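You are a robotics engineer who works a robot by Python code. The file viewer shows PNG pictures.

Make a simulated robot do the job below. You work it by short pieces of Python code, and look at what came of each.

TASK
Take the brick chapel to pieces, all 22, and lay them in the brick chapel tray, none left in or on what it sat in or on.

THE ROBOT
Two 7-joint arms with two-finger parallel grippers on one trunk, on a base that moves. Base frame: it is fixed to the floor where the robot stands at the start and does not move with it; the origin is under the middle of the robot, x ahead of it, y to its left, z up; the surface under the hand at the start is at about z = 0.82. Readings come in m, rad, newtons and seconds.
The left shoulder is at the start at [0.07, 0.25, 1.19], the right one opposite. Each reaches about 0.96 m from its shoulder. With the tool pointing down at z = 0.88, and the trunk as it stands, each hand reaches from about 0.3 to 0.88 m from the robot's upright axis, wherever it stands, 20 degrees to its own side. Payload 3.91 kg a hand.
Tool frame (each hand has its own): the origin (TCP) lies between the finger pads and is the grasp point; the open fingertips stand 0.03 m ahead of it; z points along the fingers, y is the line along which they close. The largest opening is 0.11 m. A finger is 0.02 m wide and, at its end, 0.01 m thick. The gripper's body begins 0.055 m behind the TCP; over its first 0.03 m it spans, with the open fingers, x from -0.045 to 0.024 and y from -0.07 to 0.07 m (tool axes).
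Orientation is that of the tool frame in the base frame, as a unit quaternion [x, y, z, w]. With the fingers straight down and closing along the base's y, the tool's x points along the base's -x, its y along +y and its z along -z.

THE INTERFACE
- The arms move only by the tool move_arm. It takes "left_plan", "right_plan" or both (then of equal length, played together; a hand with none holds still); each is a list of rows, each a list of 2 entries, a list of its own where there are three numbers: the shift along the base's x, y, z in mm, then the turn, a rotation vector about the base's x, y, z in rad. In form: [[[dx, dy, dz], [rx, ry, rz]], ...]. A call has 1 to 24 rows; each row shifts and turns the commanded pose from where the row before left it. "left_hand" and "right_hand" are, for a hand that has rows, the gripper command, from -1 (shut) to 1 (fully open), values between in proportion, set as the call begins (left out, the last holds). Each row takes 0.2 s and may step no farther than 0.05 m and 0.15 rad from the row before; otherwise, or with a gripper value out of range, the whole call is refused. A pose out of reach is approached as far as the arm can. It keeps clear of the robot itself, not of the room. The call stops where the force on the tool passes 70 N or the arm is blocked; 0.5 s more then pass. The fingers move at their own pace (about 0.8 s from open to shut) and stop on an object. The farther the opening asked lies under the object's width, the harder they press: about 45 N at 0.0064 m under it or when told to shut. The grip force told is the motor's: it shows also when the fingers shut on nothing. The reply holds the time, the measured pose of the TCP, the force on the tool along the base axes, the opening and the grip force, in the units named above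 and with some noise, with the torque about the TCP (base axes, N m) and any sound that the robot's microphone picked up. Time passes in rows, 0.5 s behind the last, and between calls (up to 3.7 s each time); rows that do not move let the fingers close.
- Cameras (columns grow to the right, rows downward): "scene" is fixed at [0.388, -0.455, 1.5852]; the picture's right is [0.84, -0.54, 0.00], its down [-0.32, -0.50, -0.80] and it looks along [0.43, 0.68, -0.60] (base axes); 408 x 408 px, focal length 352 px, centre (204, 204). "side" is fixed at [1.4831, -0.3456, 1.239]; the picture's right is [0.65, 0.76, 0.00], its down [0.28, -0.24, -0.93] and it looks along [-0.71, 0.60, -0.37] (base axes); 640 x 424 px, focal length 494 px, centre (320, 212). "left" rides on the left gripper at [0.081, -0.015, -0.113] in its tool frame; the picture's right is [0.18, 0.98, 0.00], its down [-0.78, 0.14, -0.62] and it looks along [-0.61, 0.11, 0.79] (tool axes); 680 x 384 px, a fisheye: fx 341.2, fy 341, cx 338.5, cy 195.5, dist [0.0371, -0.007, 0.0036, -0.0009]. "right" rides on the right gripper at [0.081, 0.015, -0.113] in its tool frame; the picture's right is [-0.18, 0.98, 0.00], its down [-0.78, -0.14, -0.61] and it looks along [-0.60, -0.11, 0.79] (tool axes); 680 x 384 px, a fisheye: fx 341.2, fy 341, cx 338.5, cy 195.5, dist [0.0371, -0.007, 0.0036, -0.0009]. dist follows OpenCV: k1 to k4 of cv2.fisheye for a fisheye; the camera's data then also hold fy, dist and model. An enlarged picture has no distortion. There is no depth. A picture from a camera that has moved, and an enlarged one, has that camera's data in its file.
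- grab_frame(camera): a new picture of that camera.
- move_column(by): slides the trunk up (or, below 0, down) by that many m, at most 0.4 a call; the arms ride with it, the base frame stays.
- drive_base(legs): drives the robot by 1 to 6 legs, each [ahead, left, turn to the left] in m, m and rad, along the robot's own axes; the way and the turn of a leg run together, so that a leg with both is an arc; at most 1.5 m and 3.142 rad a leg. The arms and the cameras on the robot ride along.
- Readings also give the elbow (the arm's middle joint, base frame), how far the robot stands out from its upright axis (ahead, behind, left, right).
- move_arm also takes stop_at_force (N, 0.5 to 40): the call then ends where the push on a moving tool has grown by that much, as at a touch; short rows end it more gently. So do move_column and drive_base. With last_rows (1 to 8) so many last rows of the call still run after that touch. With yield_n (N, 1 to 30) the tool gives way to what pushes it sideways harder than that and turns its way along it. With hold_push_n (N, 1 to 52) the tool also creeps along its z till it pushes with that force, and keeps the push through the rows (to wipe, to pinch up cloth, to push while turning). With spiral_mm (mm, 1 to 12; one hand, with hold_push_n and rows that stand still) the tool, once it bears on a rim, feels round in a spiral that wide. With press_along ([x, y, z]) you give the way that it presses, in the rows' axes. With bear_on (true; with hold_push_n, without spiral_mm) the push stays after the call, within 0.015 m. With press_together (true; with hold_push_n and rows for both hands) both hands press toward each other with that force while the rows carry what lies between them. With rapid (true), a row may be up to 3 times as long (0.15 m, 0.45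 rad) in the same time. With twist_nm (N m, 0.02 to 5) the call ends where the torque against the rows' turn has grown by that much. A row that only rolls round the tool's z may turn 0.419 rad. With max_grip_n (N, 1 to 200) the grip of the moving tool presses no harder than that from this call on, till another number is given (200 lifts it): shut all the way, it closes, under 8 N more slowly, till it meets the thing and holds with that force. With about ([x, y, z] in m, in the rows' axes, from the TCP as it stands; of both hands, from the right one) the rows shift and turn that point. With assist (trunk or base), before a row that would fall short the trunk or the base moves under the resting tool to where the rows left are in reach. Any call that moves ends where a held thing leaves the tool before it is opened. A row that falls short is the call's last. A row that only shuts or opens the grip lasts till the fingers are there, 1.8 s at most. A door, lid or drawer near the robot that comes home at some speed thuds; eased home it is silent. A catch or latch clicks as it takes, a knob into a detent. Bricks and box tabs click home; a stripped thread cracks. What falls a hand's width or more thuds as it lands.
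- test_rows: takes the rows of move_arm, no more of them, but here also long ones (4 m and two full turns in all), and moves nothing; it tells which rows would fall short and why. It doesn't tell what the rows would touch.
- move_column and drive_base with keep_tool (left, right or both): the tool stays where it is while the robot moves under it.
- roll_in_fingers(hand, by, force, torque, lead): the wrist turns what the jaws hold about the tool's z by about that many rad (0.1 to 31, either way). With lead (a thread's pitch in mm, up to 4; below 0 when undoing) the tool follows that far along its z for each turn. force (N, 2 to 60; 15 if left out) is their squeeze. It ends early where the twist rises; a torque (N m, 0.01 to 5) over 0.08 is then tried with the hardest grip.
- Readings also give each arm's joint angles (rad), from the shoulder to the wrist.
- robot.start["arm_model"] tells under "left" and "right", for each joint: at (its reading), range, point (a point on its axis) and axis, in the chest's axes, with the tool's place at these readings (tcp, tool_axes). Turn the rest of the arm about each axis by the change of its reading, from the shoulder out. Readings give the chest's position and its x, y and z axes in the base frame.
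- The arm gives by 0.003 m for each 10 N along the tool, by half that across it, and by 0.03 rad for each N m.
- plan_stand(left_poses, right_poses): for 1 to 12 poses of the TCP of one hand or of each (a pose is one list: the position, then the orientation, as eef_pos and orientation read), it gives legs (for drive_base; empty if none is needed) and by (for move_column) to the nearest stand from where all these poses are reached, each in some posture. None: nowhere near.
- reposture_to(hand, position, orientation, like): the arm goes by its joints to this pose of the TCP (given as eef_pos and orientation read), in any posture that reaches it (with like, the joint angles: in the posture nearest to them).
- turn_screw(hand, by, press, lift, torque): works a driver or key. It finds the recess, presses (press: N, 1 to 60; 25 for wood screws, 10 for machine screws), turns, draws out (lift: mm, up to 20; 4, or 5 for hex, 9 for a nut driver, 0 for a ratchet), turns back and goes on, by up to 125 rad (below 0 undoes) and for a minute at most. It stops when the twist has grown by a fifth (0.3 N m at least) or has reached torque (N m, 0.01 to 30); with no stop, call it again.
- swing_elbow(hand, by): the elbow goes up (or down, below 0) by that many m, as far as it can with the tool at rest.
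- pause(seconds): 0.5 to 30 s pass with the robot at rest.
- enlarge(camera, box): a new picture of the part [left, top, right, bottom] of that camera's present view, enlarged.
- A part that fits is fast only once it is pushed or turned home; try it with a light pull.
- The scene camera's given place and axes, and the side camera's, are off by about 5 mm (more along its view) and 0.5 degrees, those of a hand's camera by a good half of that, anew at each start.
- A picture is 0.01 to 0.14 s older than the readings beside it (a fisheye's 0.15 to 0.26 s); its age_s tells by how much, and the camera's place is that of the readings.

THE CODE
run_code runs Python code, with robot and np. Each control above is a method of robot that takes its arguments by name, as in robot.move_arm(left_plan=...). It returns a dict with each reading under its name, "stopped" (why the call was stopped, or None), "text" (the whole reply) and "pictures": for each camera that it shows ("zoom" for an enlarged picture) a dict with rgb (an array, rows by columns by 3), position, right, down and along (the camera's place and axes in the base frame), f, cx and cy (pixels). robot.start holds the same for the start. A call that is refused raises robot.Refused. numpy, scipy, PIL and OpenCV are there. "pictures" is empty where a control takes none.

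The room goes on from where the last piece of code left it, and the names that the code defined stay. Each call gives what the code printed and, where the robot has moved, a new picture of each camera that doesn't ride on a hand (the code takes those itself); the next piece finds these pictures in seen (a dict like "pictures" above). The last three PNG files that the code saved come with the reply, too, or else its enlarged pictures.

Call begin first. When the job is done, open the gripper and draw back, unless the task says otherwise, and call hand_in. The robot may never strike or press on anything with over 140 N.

Request:
begin()

```text
The code runs in /workdir/runs/start0.
time_s: 0.0
left_eef_pos: [0.3705, 0.3813, 1.1733]
left_orientation: [0.0, 1.0, -0.001, -0.001]
left_contact_force: [0.0, 0.4, -0.5]
left_wrist_torque: [0.03, -0.02, -0.02]
left_grip_width: 0.1098
left_gripper_force: 0.1
left_joint angles: [1.567, 1.388, -0.986, 2.253, 1.96, -2.011, 0.955]
left_elbow: [0.1616, 0.6408, 1.2021]
right_eef_pos: [0.6586, -0.0259, 1.1184]
right_orientation: [0.0, 1.0, -0.001, 0.0]
right_contact_force: [-0.3, -0.2, 0.5]
right_wrist_torque: [0.02, -0.02, 0.02]
right_grip_width: 0.11
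right_gripper_force: 0.1
right_joint angles: [1.641, 0.253, -1.354, 1.304, -1.569, 1.813, -2.084]
right_elbow: [0.4611, -0.3295, 1.2242]
trunk travel left (down, up): [-0.625, 0.315]
robot x, y, heading: [0.0017, -0.0003, 0.002]
stands out: [0.712, 0.29, 0.72, 0.409]
chest position: [0.0043, 0.0015, 1.1901]
chest axes: [[1.0, 0.0, -0.0036], [0.0, 1.0, -0.0015], [0.0036, 0.0015, 1.0]]
at 0 s; pictures: scene, side
```

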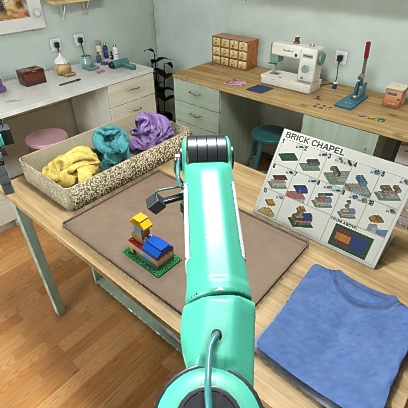

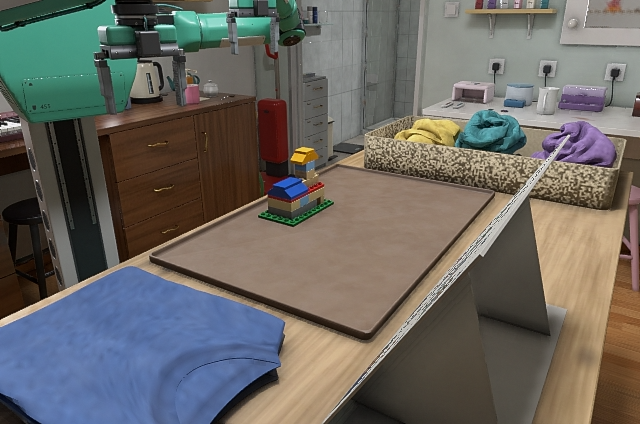

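```python
from PIL import Image
import json
def save(p, name):
    Image.fromarray(p['rgb']).save(name)
print(robot.start.keys())
print(json.dumps(robot.start['arm_model'], default=str)[:3000])
r = robot.enlarge(camera='scene', box=[250,125,408,283]); save(r['pictures']['zoom'],'a.png'); print(r['pictures']['zoom']['rgb'].shape)
r = robot.enlarge(camera='scene', box=[115,205,190,280]); save(r['pictures']['zoom'],'b.png')
r = robot.enlarge(camera='side', box=[245,135,355,235]); save(r['pictures']['zoom'],'c.png')
print(r['text'])
```

```text
dict_keys(['stopped', 'text', 'time_s', 'left_eef_pos', 'left_orientation', 'left_contact_force', 'left_wrist_torque', 'left_grip_width', 'left_gripper_force', 'left_joint angles', 'left_elbow', 'right_eef_pos', 'right_orientation', 'right_contact_force', 'right_wrist_torque', 'right_grip_width', 'right_gripper_force', 'right_joint angles', 'right_elbow', 'trunk travel left (down, up)', 'robot x, y, heading', 'stands out', 'chest position', 'chest axes', 'pictures', 'arm_model'])
{"left": {"at": [1.56731, 1.38754, -0.98594, 2.25322, 1.9607, -2.01062, 0.95417], "range": [[-1.15192, 2.96706], [-0.40143, 2.56563], [-2.56563, 2.56563], [0.03491, 2.51327], [-2.86234, 2.86234], [-2.00713, 2.00713], [-3.00197, 3.00197]], "point": [[0.0657, 0.1726, 0.0008], [0.0657, 0.2482, 0.0009], [0.0876, 0.3662, 0.0011], [0.155, 0.6385, 0.0126], [0.2299, 0.5644, 0.0702], [0.361, 0.3785, 0.1777], [0.3613, 0.3786, 0.1227]], "axis": [[0.0, -1.0, -0.0015], [-0.0002, -0.0015, 1.0], [-0.1823, -0.9832, -0.0015], [0.543, -0.0994, -0.8338], [-0.5211, 0.7387, -0.4275], [-0.8155, -0.5788, -0.0061], [-0.0061, -0.002, 1.0]], "slides": [false, false, false, false, false, false, false], "tcp": [0.3622, 0.3789, -0.0123], "tool_axes": [[-1.0, -0.0006, -0.0061], [-0.0006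, 1.0, 0.002], [0.0061, 0.002, -1.0]]}, "right": {"at": [1.64113, 0.25325, -1.35368, 1.30411, -1.56853, 1.81322, -2.08322], "range": [[-1.15192, 2.96706], [-0.40143, 2.56563], [-2.56563, 2.56563], [0.03491, 2.51327], [-2.86234, 2.86234], [-2.00713, 2.00713], [-3.00197, 3.00197]], "point": [[0.0657, -0.1762, 0.0003], [0.0657, -0.2518, 0.0002], [0.1816, -0.2818, 0.0087], [0.4565, -0.3331, 0.0333], [0.53, -0.2428, 0.0625], [0.6494, -0.03, 0.124], [0.6498, -0.0299, 0.069]], "axis": [[0.0, -1.0, -0.0015], [0.0739, 0.0015, -0.9973], [0.9655, -0.2506, 0.0711], [-0.1259, -0.21, 0.9696], [0.4744, 0.8456, 0.2447], [-0.8715, 0.4903, -0.0046], [0.0064, 0.0019, -1.0]], "slides": [false, false, false, false, false, false, false], "tcp": [0.6506, -0.0297, -0.066], "tool_axes": [[-1.0, -0.0001, -0.0064], [-0.0001, 1.0, 0.0019], [0.0064, 0.0019, -1.0]]}}
(408, 408, 3)
4.24 times; it has an f, cx and cy of its own
at 0 s; pictures: a.png, b.png, c.png
```

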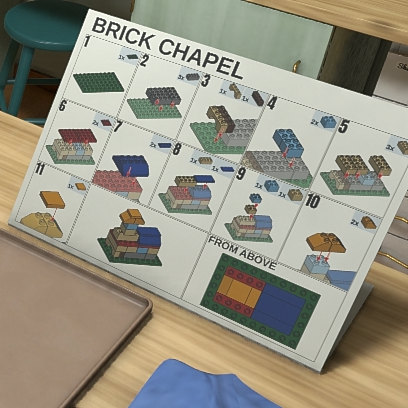

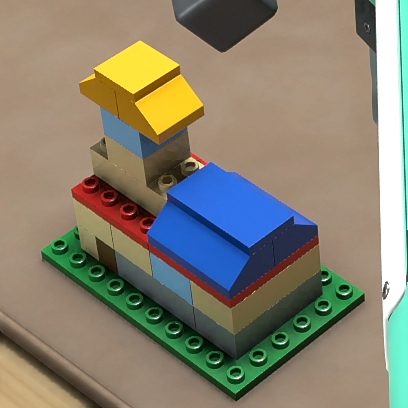

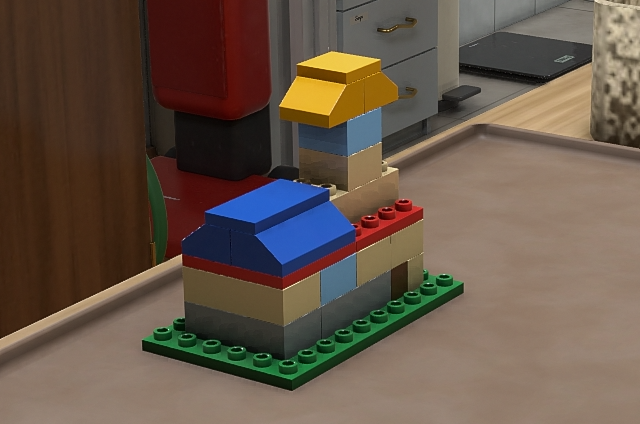

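```python
rl = robot.grab_frame(camera='left'); rr = robot.grab_frame(camera='right')
print(rl['pictures'].keys(), {k:v for k,v in rl['pictures']['left'].items() if k!='rgb'})
print({k:v for k,v in rr['pictures']['right'].items() if k!='rgb'})
Image.fromarray(np.vstack([rl['pictures']['left']['rgb'], rr['pictures']['right']['rgb']])).save('a.png')
ims=[]
for box in ([262,135,332,205],[322,148,392,218],[250,170,320,240],[315,195,385,265]):
    r = robot.enlarge(camera='scene', box=box); ims.append(r['pictures']['zoom']['rgb'])
im=np.vstack([np.hstack(ims[:2]),np.hstack(ims[2:])])
Image.fromarray(im).resize((1400,1400),Image.LANCZOS).save('b.png')
```

```text
dict_keys(['left']) {'position': array([0.29  , 0.3677, 1.2857]), 'right': array([-1.798e-01,  9.837e-01, -7.000e-04]), 'down': array([0.7754, 0.1423, 0.6152]), 'along': array([ 0.6052,  0.1102, -0.7884]), 'f': 341.2, 'cx': 338.5, 'cy': 195.5, 'fy': 341.0, 'dist': array([ 0.0371, -0.007 ,  0.0036, -0.0009]), 'model': 'fisheye', 'age_s': 0.171}
{'position': array([ 0.5762, -0.0109,  1.2307]), 'right': array([ 0.1798,  0.9837, -0.0014]), 'down': array([ 0.7765, -0.1412,  0.6141]), 'along': array([ 0.6039, -0.1114, -0.7892]), 'f': 341.2, 'cx': 338.5, 'cy': 195.5, 'fy': 341.0, 'dist': array([ 0.0371, -0.007 ,  0.0036, -0.0009]), 'model': 'fisheye', 'age_s': 0.182}
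at 0 s; pictures: a.png, b.png
```

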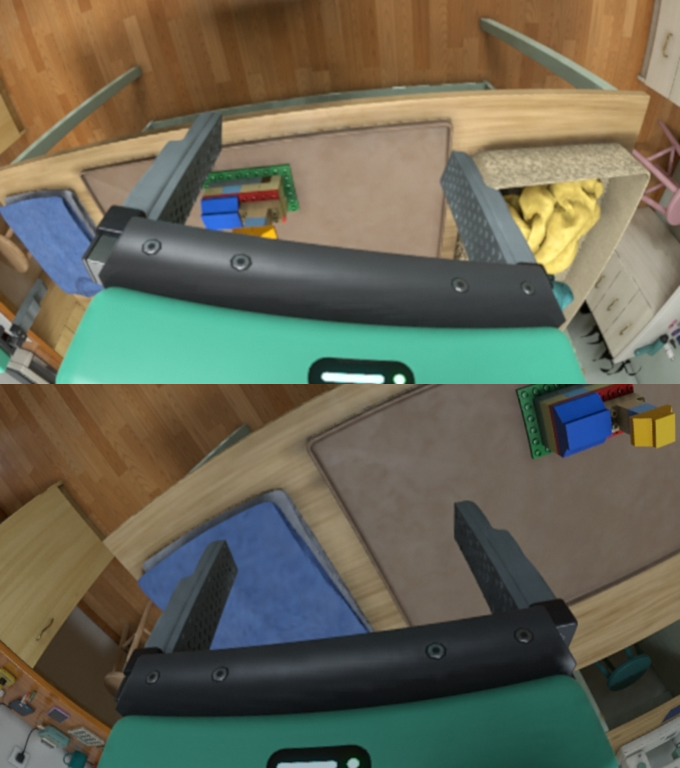

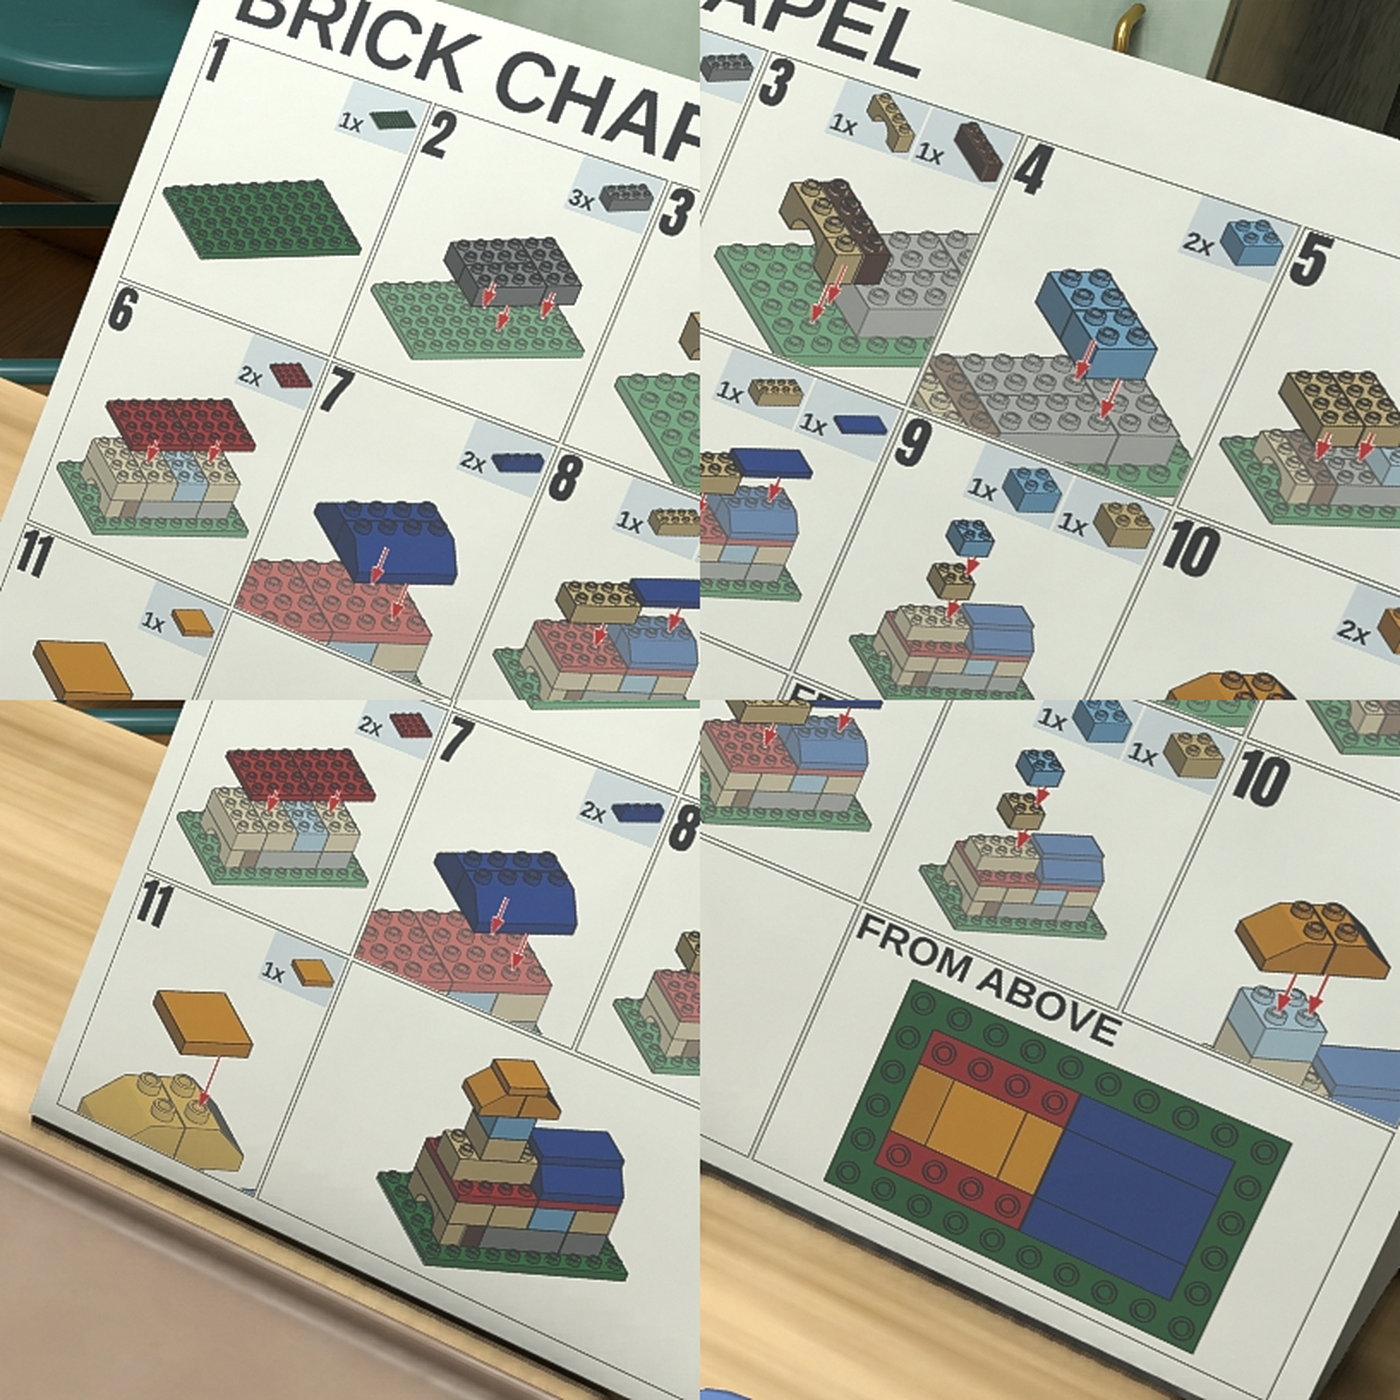

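```python
import cv2
from scipy.spatial.transform import Rotation as Rot
def ray(p,u,v):
    if p.get('model')=='fisheye':
        K=np.array([[p['f'],0,p['cx']],[0,p['fy'],p['cy']],[0,0,1]])
        xy=cv2.fisheye.undistortPoints(np.array([[[u,v]]],float),K,np.array(p['dist']))[0,0]
    else:
        xy=np.array([(u-p['cx'])/p['f'],(v-p['cy'])/p.get('fy',p['f'])])
    d=xy[0]*np.array(p['right'])+xy[1]*np.array(p['down'])+np.array(p['along'])
    return np.array(p['position']), d/np.linalg.norm(d)
def proj(p,X):
    X=np.atleast_2d(np.array(X,float))-np.array(p['position'])
    c=np.stack([X@np.array(p['right']),X@np.array(p['down']),X@np.array(p['along'])],1)
    if p.get('model')=='fisheye':
        r=np.hypot(c[:,0],c[:,1])+1e-12; th=np.arctan2(r,c[:,2]); k=p['dist']
        td=th*(1+k[0]*th**2+k[1]*th**4+k[2]*th**6+k[3]*th**8)
        return np.stack([p['cx']+p['f']*td*c[:,0]/r,p['cy']+p['fy']*td*c[:,1]/r],1)
    return np.stack([p['cx']+p['f']*c[:,0]/c[:,2],p['cy']+p.get('fy',p['f'])*c[:,1]/c[:,2]],1)
def onz(p,u,v,z):
    o,d=ray(p,u,v); return o+d*(z-o[2])/d[2]
def tri(obs):
    A=np.zeros((3,3));b=np.zeros(3)
    for p,u,v in obs:
        o,d=ray(p,u,v); M=np.eye(3)-np.outer(d,d); A+=M; b+=M@o
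    X=np.linalg.solve(A,b)
    return X,[float(np.linalg.norm(np.cross(X-ray(p,u,v)[0],ray(p,u,v)[1]))) for p,u,v in obs]
zs=robot.enlarge(camera='scene', box=[115,205,190,280])['pictures']['zoom']
zd=robot.enlarge(camera='side', box=[245,135,355,235])['pictures']['zoom']
print({k:v for k,v in zs.items() if k!='rgb'});print({k:v for k,v in zd.items() if k!='rgb'})
pts={'A':((236,394),(143,343)),'B':((365,293),(294,382)),'tileTop1':((224,246),(206,210)),'tileTop2':((293,213),(252,222)),'otile':((135,93),(297,64)),'otile2':((180,67),(347,71))}
for k,(a,b) in pts.items(): print(k,tri([(zs,*a),(zd,*b)]))
for n,a in {'A':(236,394),'B':(365,293),'D':(42,251)}.items(): print(n,onz(zs,*a,0.83))
for n,a in {'A':(143,343),'B':(294,382),'C':(464,283)}.items(): print(n,onz(zd,*a,0.83))
r = robot.enlarge(camera='scene', box=[355,160,408,213]); Image.fromarray(r['pictures']['zoom']['rgb']).resize((816,816),Image.LANCZOS).save('a.png')
r = robot.enlarge(camera='scene', box=[280,138,335,193]); Image.fromarray(r['pictures']['zoom']['rgb']).resize((816,816),Image.LANCZOS).save('b.png')
```

```text
{'position': array([ 0.388 , -0.455 ,  1.5852]), 'right': array([ 0.8409, -0.5412,  0.    ]), 'down': array([-0.3221, -0.5006, -0.8035]), 'along': array([ 0.4348,  0.6757, -0.5953]), 'f': 1917.2, 'cx': 484.2, 'cy': -5.4, 'age_s': 0.039}
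{'position': array([ 1.4831, -0.3456,  1.239 ]), 'right': array([0.6478, 0.7618, 0.    ]), 'down': array([ 0.2837, -0.2412, -0.9281]), 'along': array([-0.707 ,  0.6012, -0.3724]), 'f': 2092.8, 'cx': 404.8, 'cy': 326.5, 'age_s': 0.046}
A (array([0.64603693, 0.18657672, 0.83112995]), [0.005691228025851233, 0.005691228025851133])
B (array([0.73813866, 0.21251331, 0.8324028 ]), [0.005833262300502827, 0.005833262300502674])
tileTop1 (array([0.66202117, 0.21874859, 0.90048489]), [0.004215059241093788, 0.004215059241093886])
tileTop2 (array([0.70171699, 0.21784351, 0.90450613]), [0.004509713775065368, 0.004509713775065515])
otile (array([0.65047302, 0.28633884, 0.96091879]), [0.004745761362603257, 0.0047457613626030815])
otile2 (array([0.67984491, 0.29482444, 0.96086875]), [0.005741682871951615, 0.0057416828719513355])
A [0.64429452 0.18017758 0.83      ]
B [0.73646093 0.20697275 0.83      ]
D [0.60052922 0.33332113 0.83      ]
A [0.6367012 0.1972676 0.83     ]
B [0.72717155 0.2256127  0.83      ]
C [0.67858892 0.38152693 0.83      ]
at 0 s; pictures: a.png, b.png
```

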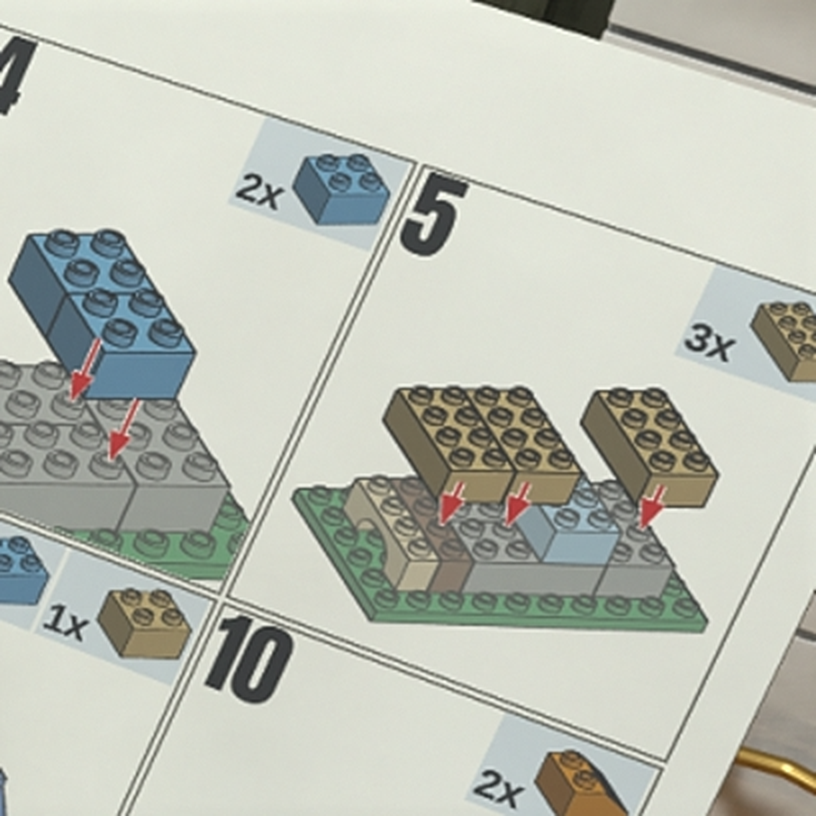

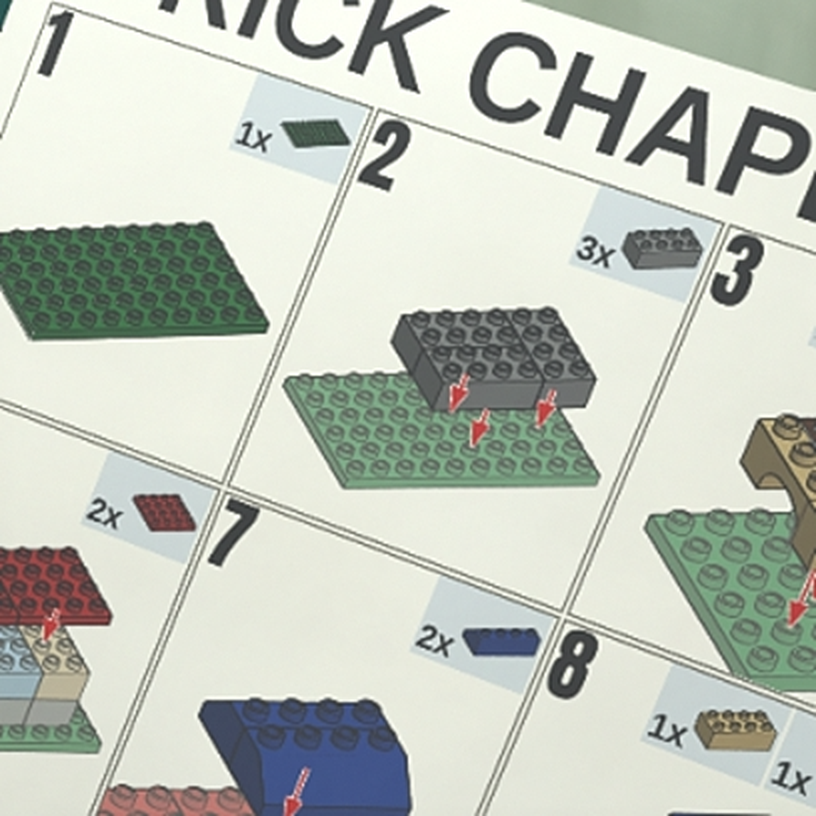

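```python
import time
S=robot.start['pictures']['scene']; D=robot.start['pictures']['side']
for n,a in {'table corner':(11,180),'table edge':(100,268),'table edge2':(178,342),'tray nl':(61,226),'tray fl':(159,170),'tray fr':(309,243),'tray near':(150,290),'tray right':(256,305),'basket nl':(71,211),'card l':(254,212),'card r':(374,268),'shirt':(257,345),'shirt2':(316,264)}.items(): print(n,onz(S,*a,0.825).round(3))
for n,a in {'tray nr':(149,258),'tray fr':(369,336),'tray fl':(495,191),'tray nl':(338,165),'basket':(365,168),'basket2':(610,208)}.items(): print(n,onz(D,*a,0.83).round(3))
L=rl['pictures']['left']
for n,a in {'tray nl':(450,122),'tray nr':(82,172),'table c':(645,92),'table e':(340,107),'table e2':(100,148)}.items(): print(n,onz(L,*a,0.825).round(3))
print(tri([(S,19,159),(D,364,133)]))
print([m for m in dir(robot) if not m.startswith('_')])
```

```text
table corner [0.383 0.96  0.825]
table edge [0.519 0.309 0.825]
table edge2 [ 0.594 -0.021  0.825]
tray nl [0.475 0.563 0.825]
tray fl [0.914 0.709 0.825]
tray fr [1.11  0.055 0.825]
tray near [0.606 0.156 0.825]
tray right [ 0.818 -0.038  0.825]
basket nl [0.526 0.627 0.825]
card l [1.066 0.273 0.825]
card r [ 1.19  -0.123  0.825]
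shirt [ 0.747 -0.128  0.825]
shirt2 [ 1.06  -0.02   0.825]
tray nr [ 0.677 -0.065  0.83 ]
tray fr [1.097 0.071 0.83 ]
tray fl [0.882 0.737 0.83 ]
tray nl [0.46  0.593 0.83 ]
basket [0.533 0.632 0.83 ]
basket2 [1.115 0.832 0.83 ]
tray nl [0.473 0.574 0.825]
tray nr [ 0.677 -0.07   0.825]
table c [0.313 0.93  0.825]
table e [0.483 0.405 0.825]
table e2 [ 0.614 -0.009  0.825]
(array([0.42229579, 0.7648809 , 0.94110265]), [0.05191489539418134, 0.051914895394181176])
['Refused', 'start']
at 0 s; pictures: none, as the robot has not moved
```

```python
r=robot.drive_base(legs=[[0,0,0.29],[0.147,0.076,0]])
print(r['text'])
```

```text
time_s: 3.0
left_eef_pos: [0.361, 0.5854, 1.1734]
left_orientation: [-0.145, 0.989, -0.001, 0.0]
left_contact_force: [0.5, 1.0, 0.7]
left_wrist_torque: [0.0, 0.03, -0.03]
left_grip_width: 0.1098
left_gripper_force: 0.1
left_joint angles: [1.567, 1.388, -0.986, 2.253, 1.962, -2.011, 0.955]
left_elbow: [0.0878, 0.7735, 1.2021]
right_eef_pos: [0.7548, 0.2776, 1.1183]
right_orientation: [-0.145, 0.989, -0.001, -0.001]
right_contact_force: [-0.3, -0.4, -0.2]
right_wrist_torque: [0.0, 0.02, 0.02]
right_grip_width: 0.11
right_gripper_force: 0.0
right_joint angles: [1.641, 0.253, -1.354, 1.306, -1.567, 1.815, -2.082]
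right_elbow: [0.6544, -0.0696, 1.2233]
trunk travel left (down, up): [-0.625, 0.315]
robot x, y, heading: [0.115, 0.1139, 0.294]
stands out: [0.711, 0.29, 0.719, 0.409]
chest position: [0.1188, 0.1169, 1.1906]
chest axes: [[0.9581, 0.2864, -0.0032], [-0.2865, 0.9581, -0.0012], [0.0028, 0.0021, 1.0]]
at 3 s; pictures: scene, side
```

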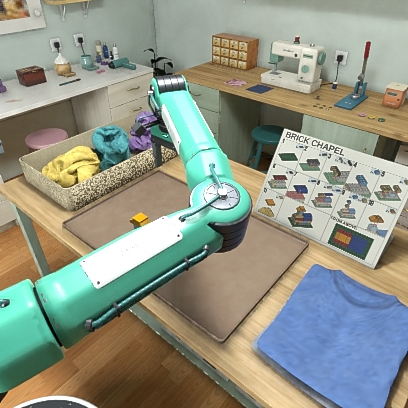

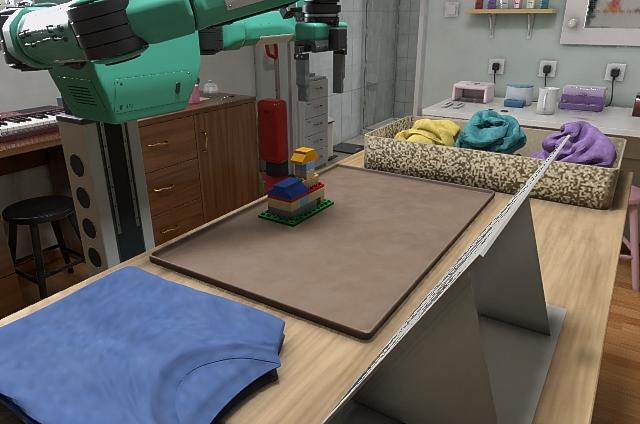

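```python
ST={}
def upd(r):
    for k,v in r.items():
        if k not in('pictures',): ST[k]=v
    return r
upd(r)
def pos(h): return np.array(ST[h+'_eef_pos'],float)
def ori(h): return Rot.from_quat(ST[h+'_orientation'])
TH=0.29
C0=np.array([0.667,0.276,0.832])
def Rz(t): return Rot.from_rotvec([0,0,t])
def W(a,b,z):   # model frame (mm) -> base
    return C0+Rz(TH).apply(np.array([a,b,z],float)/1000)
def Mf(p): return Rz(-TH).apply(np.array(p)-C0)*1000
DOWN=Rot.from_quat([0,1,0,0])
def Rdown(yaw=0): return Rz(TH+yaw)*DOWN
def Rtilt(yaw,tilt):  # tilt about the tool's closing axis; tilt>0 swings the fingers toward the tool's +x
    return Rdown(yaw)*Rot.from_rotvec([0,tilt,0])
def rows_to(h,p,R=None,step=0.03,astep=0.12,n=None):
    dp=np.array(p)-pos(h); dr=np.zeros(3) if R is None else (R*ori(h).inv()).as_rotvec()
    if n is None: n=max(1,int(np.ceil(np.linalg.norm(dp)/step)),int(np.ceil(np.linalg.norm(dr)/astep)))
    return [[list(map(float,dp*1000/n)),list(map(float,dr/n))] for _ in range(n)]
ZR=[[0,0,0],[0,0,0]]
def brief(r,hs=('left','right')):
    for h in hs:
        f=Rz(-TH).apply(r[h+'_contact_force']); t=Rz(-TH).apply(r[h+'_wrist_torque'])
        print(f" {h}: M={Mf(r[h+'_eef_pos']).round(1)} F={f.round(1)} T={t.round(2)} w={r[h+'_grip_width']*1000:.1f} g={r[h+'_gripper_force']}")
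    if r.get('stopped'): print('  STOPPED:',r['stopped'])
    known=('time_s','left_','right_','trunk travel','robot x','stands out','chest ')
    for l in r['text'].split('\n'):
        if not l.startswith(known) and l.strip(): print('  >>',l)
def mv(h,rows,grip=None,quiet=False,**kw):
    a={h+'_plan':rows}
    if grip is not None: a[h+'_hand']=float(grip)
    r=upd(robot.move_arm(**a,**kw))
    if not quiet: brief(r,(h,))
    return r
def goto(h,p,R=None,grip=None,step=0.03,astep=0.12,quiet=False,**kw):
    rows=rows_to(h,p,R,step,astep)
    while len(rows)>24:
        r=mv(h,rows[:24],grip,True,**kw); rows=rows[24:]
        if r['stopped']: brief(r,(h,)); return r
    return mv(h,rows,grip,quiet,**kw)
def gw(mm): return float(np.clip(mm/55-1,-1,1))
def test(h,p,R=None):
    rows=rows_to(h,p,R,0.045,0.14)
    if len(rows)>24: rows=rows_to(h,p,R,n=24)
    r=robot.test_rows(**{h+'_plan':rows}); return r['text']
def cam(c): return robot.grab_frame(camera=c)['pictures'][c]
def zoom(c,box): return robot.enlarge(camera=c,box=[int(x) for x in box])['pictures']['zoom']
print(test('right',W(0,-90,230),Rdown(np.pi/2)))
print(test('right',W(-60,0,230),Rdown(0)))
r=goto('right',W(20,0,220),Rdown(0))
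print(r['text'])
p=cam('right'); save(p,'a.png')
```

```text
right hand would fall short: row 9, 10, 11, 12 (row 9: joint 7 at its end (1 is at the shoulder); short by 0.01 m and 0.14 rad; another posture of the arm reaches the last pose; with assist the robot looks for a place from which the rows are in reach)
every row is in reach
 right: M=[ 17.8   2.5 223.1] F=[-0.2  1.7  0.1] T=[ 0.02  0.01 -0.03] w=110.0 g=0.1
  >> right joints allow a turn about the tool's z of: [4.887, -1.047]
time_s: 4.9
left_eef_pos: [0.3604, 0.5862, 1.1728]
left_orientation: [-0.145, 0.989, -0.001, 0.0]
left_contact_force: [0.6, 0.1, 0.0]
left_wrist_torque: [0.01, 0.03, -0.04]
left_grip_width: 0.1098
left_gripper_force: 0.0
left_joint angles: [1.573, 1.382, -0.983, 2.248, 1.967, -2.018, 0.956]
left_elbow: [0.0856, 0.7758, 1.197]
right_eef_pos: [0.6833, 0.2835, 1.0551]
right_orientation: [-0.145, 0.989, -0.001, -0.001]
right_contact_force: [-0.7, 1.6, 0.1]
right_wrist_torque: [0.02, 0.02, -0.03]
right_grip_width: 0.11
right_gripper_force: 0.1
right_joint angles: [1.595, 0.291, -1.45, 1.553, -1.552, 1.698, -1.878]
right_elbow: [0.653, -0.0888, 1.1976]
right joints allow a turn about the tool's z of: [4.887, -1.047]
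trunk travel left (down, up): [-0.625, 0.315]
robot x, y, heading: [0.115, 0.1138, 0.294]
stands out: [0.642, 0.29, 0.72, 0.415]
chest position: [0.1194, 0.1166, 1.1866]
chest axes: [[0.9581, 0.2864, -0.0035], [-0.2865, 0.9581, -0.0015], [0.0029, 0.0024, 1.0]]
at 5 s; pictures: scene, side, a.png
```

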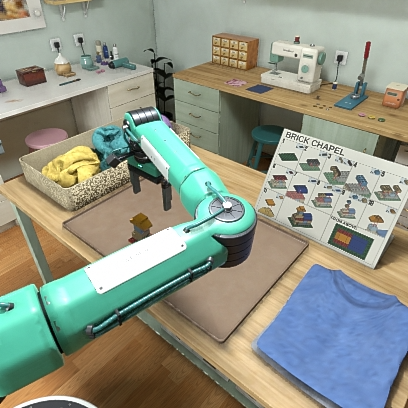

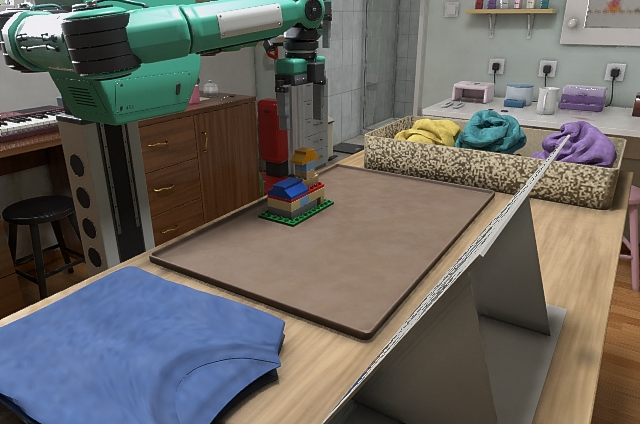

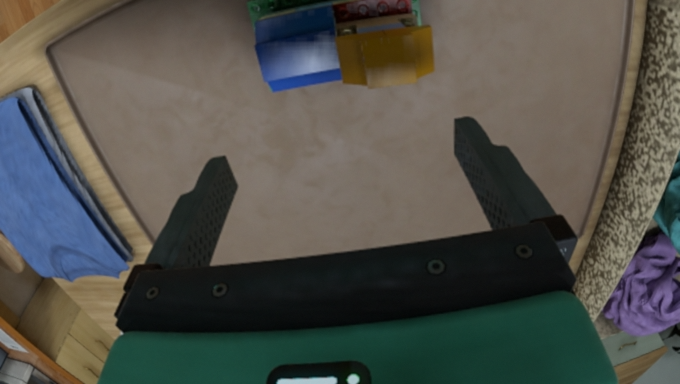

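```python
AM=robot.start['arm_model']
def fk(h,q,pts=False):
    m=AM[h]; R=np.eye(3); t=np.zeros(3); P=[]
    for i in range(7):
        ax=np.array(m['axis'][i]); ax=ax/np.linalg.norm(ax); pt=np.array(m['point'][i])
        P.append(R@pt+t)
        Ri=Rot.from_rotvec(ax*(q[i]-m['at'][i])).as_matrix()
        t=t+R@(pt-Ri@pt); R=R@Ri
    cp=np.array(ST['chest position']); CA=np.array(ST['chest axes']).T
    p=cp+CA@(R@np.array(m['tcp'])+t); Rm=CA@R@np.array(m['tool_axes']).T
    if pts: return p,Rm,[cp+CA@x for x in P]
    return p,Rm
p,Rm=fk('right',ST['right_joint angles']); print(p,pos('right'),(Rot.from_matrix(Rm)*ori('right').inv()).as_rotvec())
from scipy.optimize import least_squares
def ik(h,p,R,q0,w=0.01,wm=0.02):
    rg=np.array(AM[h]['range']); mid=rg.mean(1); half=(rg[:,1]-rg[:,0])/2
    def f(q):
        pp,Rm=fk(h,q)
        return np.r_[(pp-p)*10,(Rot.from_matrix(Rm)*R.inv()).as_rotvec()*3,w*(q-q0),wm*((q-mid)/half)**5]
    s=least_squares(f,np.clip(q0,rg[:,0]+1e-3,rg[:,1]-1e-3),bounds=(rg[:,0],rg[:,1]))
    return s.x,np.linalg.norm(s.fun[:6])
r=upd(robot.pause(seconds=0.5)); brief(r)
views=[]
for (a,b,z,yaw) in [(-50,0,220,0),(-70,-60,200,0.6),(-70,60,200,-0.6)]:
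    goto('right',W(a,b,z),Rdown(yaw)); r=upd(robot.pause(seconds=0.5)); brief(r,('right',))
    p=cam('right'); uv=proj(p,W(0,0,40))[0]
    z_=zoom('right',[max(0,uv[0]-130),max(0,uv[1]-85),max(0,uv[0]-130)+260,max(0,uv[1]-85)+170]); views.append((p,z_,pos('right'),ori('right')))
    print(z_['rgb'].shape,{k:v for k,v in z_.items() if k!='rgb'})
for i,n in enumerate('abc'): Image.fromarray(views[i][1]['rgb']).resize((views[i][1]['rgb'].shape[1]*2,views[i][1]['rgb'].shape[0]*2),Image.LANCZOS).save(n+'.png')
```

```text
[0.68039695 0.28051503 1.0564589 ] [0.6833 0.2835 1.0551] [ 0.00311858 -0.00404901  0.0004161 ]
 left: M=[-205.   384.9  340.8] F=[-0.2 -1.  -0.8] T=[0.01 0.04 0.  ] w=109.8 g=0.0
 right: M=[ 18.1   2.4 223.1] F=[-0.4  0.   0.8] T=[ 0.01 -0.07 -0.02] w=110.0 g=0.1
 right: M=[-50.6  -2.1 221.1] F=[-0.7  0.  -0.5] T=[ 0.03  0.   -0.04] w=110.0 g=0.0
  >> right joints allow a turn about the tool's z of: [4.712, -1.222]
 right: M=[-50.7  -2.2 221.2] F=[ 0.7 -0.6  0.1] T=[-0.01  0.01  0.  ] w=110.0 g=0.0
(680, 680, 3) {'position': array([0.5354, 0.2525, 1.1652]), 'right': array([-0.1112,  0.9938,  0.0042]), 'down': array([0.7814, 0.0848, 0.6182]), 'along': array([ 0.614 ,  0.072 , -0.7861]), 'f': 787.4, 'cx': 318.2, 'cy': 557.2, 'age_s': 0.195}
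 right: M=[-68.6 -61.2 195.9] F=[-0.3 -0.1  0.4] T=[ 0.    0.04 -0.01] w=110.0 g=0.1
  >> right joints allow a turn about the tool's z of: [5.236, -0.524]
 right: M=[-69.1 -61.3 196.1] F=[ 0.  -0.3  0.2] T=[ 0.01 -0.01 -0.03] w=110.0 g=0.0
(680, 680, 3) {'position': array([0.5553, 0.1444, 1.1413]), 'right': array([-0.6522,  0.7581,  0.0013]), 'down': array([0.6004, 0.5155, 0.6115]), 'along': array([ 0.4629,  0.3996, -0.7913]), 'f': 816.1, 'cx': 261.3, 'cy': 428.5, 'age_s': 0.193}
 right: M=[-68.7  58.7 202.3] F=[-0.1  0.1  0.1] T=[-0.02  0.02  0.02] w=110.0 g=0.0
  >> right joints allow a turn about the tool's z of: [4.014, -1.92]
 right: M=[-68.7  58.2 202.3] F=[ 1.   0.1 -0.2] T=[0. 0. 0.] w=110.0 g=0.1
(680, 680, 3) {'position': array([0.5114, 0.3512, 1.1473]), 'right': array([0.472 , 0.8816, 0.0011]), 'down': array([ 0.6935, -0.372 ,  0.6169]), 'along': array([ 0.5443, -0.2904, -0.7871]), 'f': 819.2, 'cx': 321.2, 'cy': 438.1, 'age_s': 0.206}
at 12 s; pictures: scene, side, a.png, b.png, c.png
```

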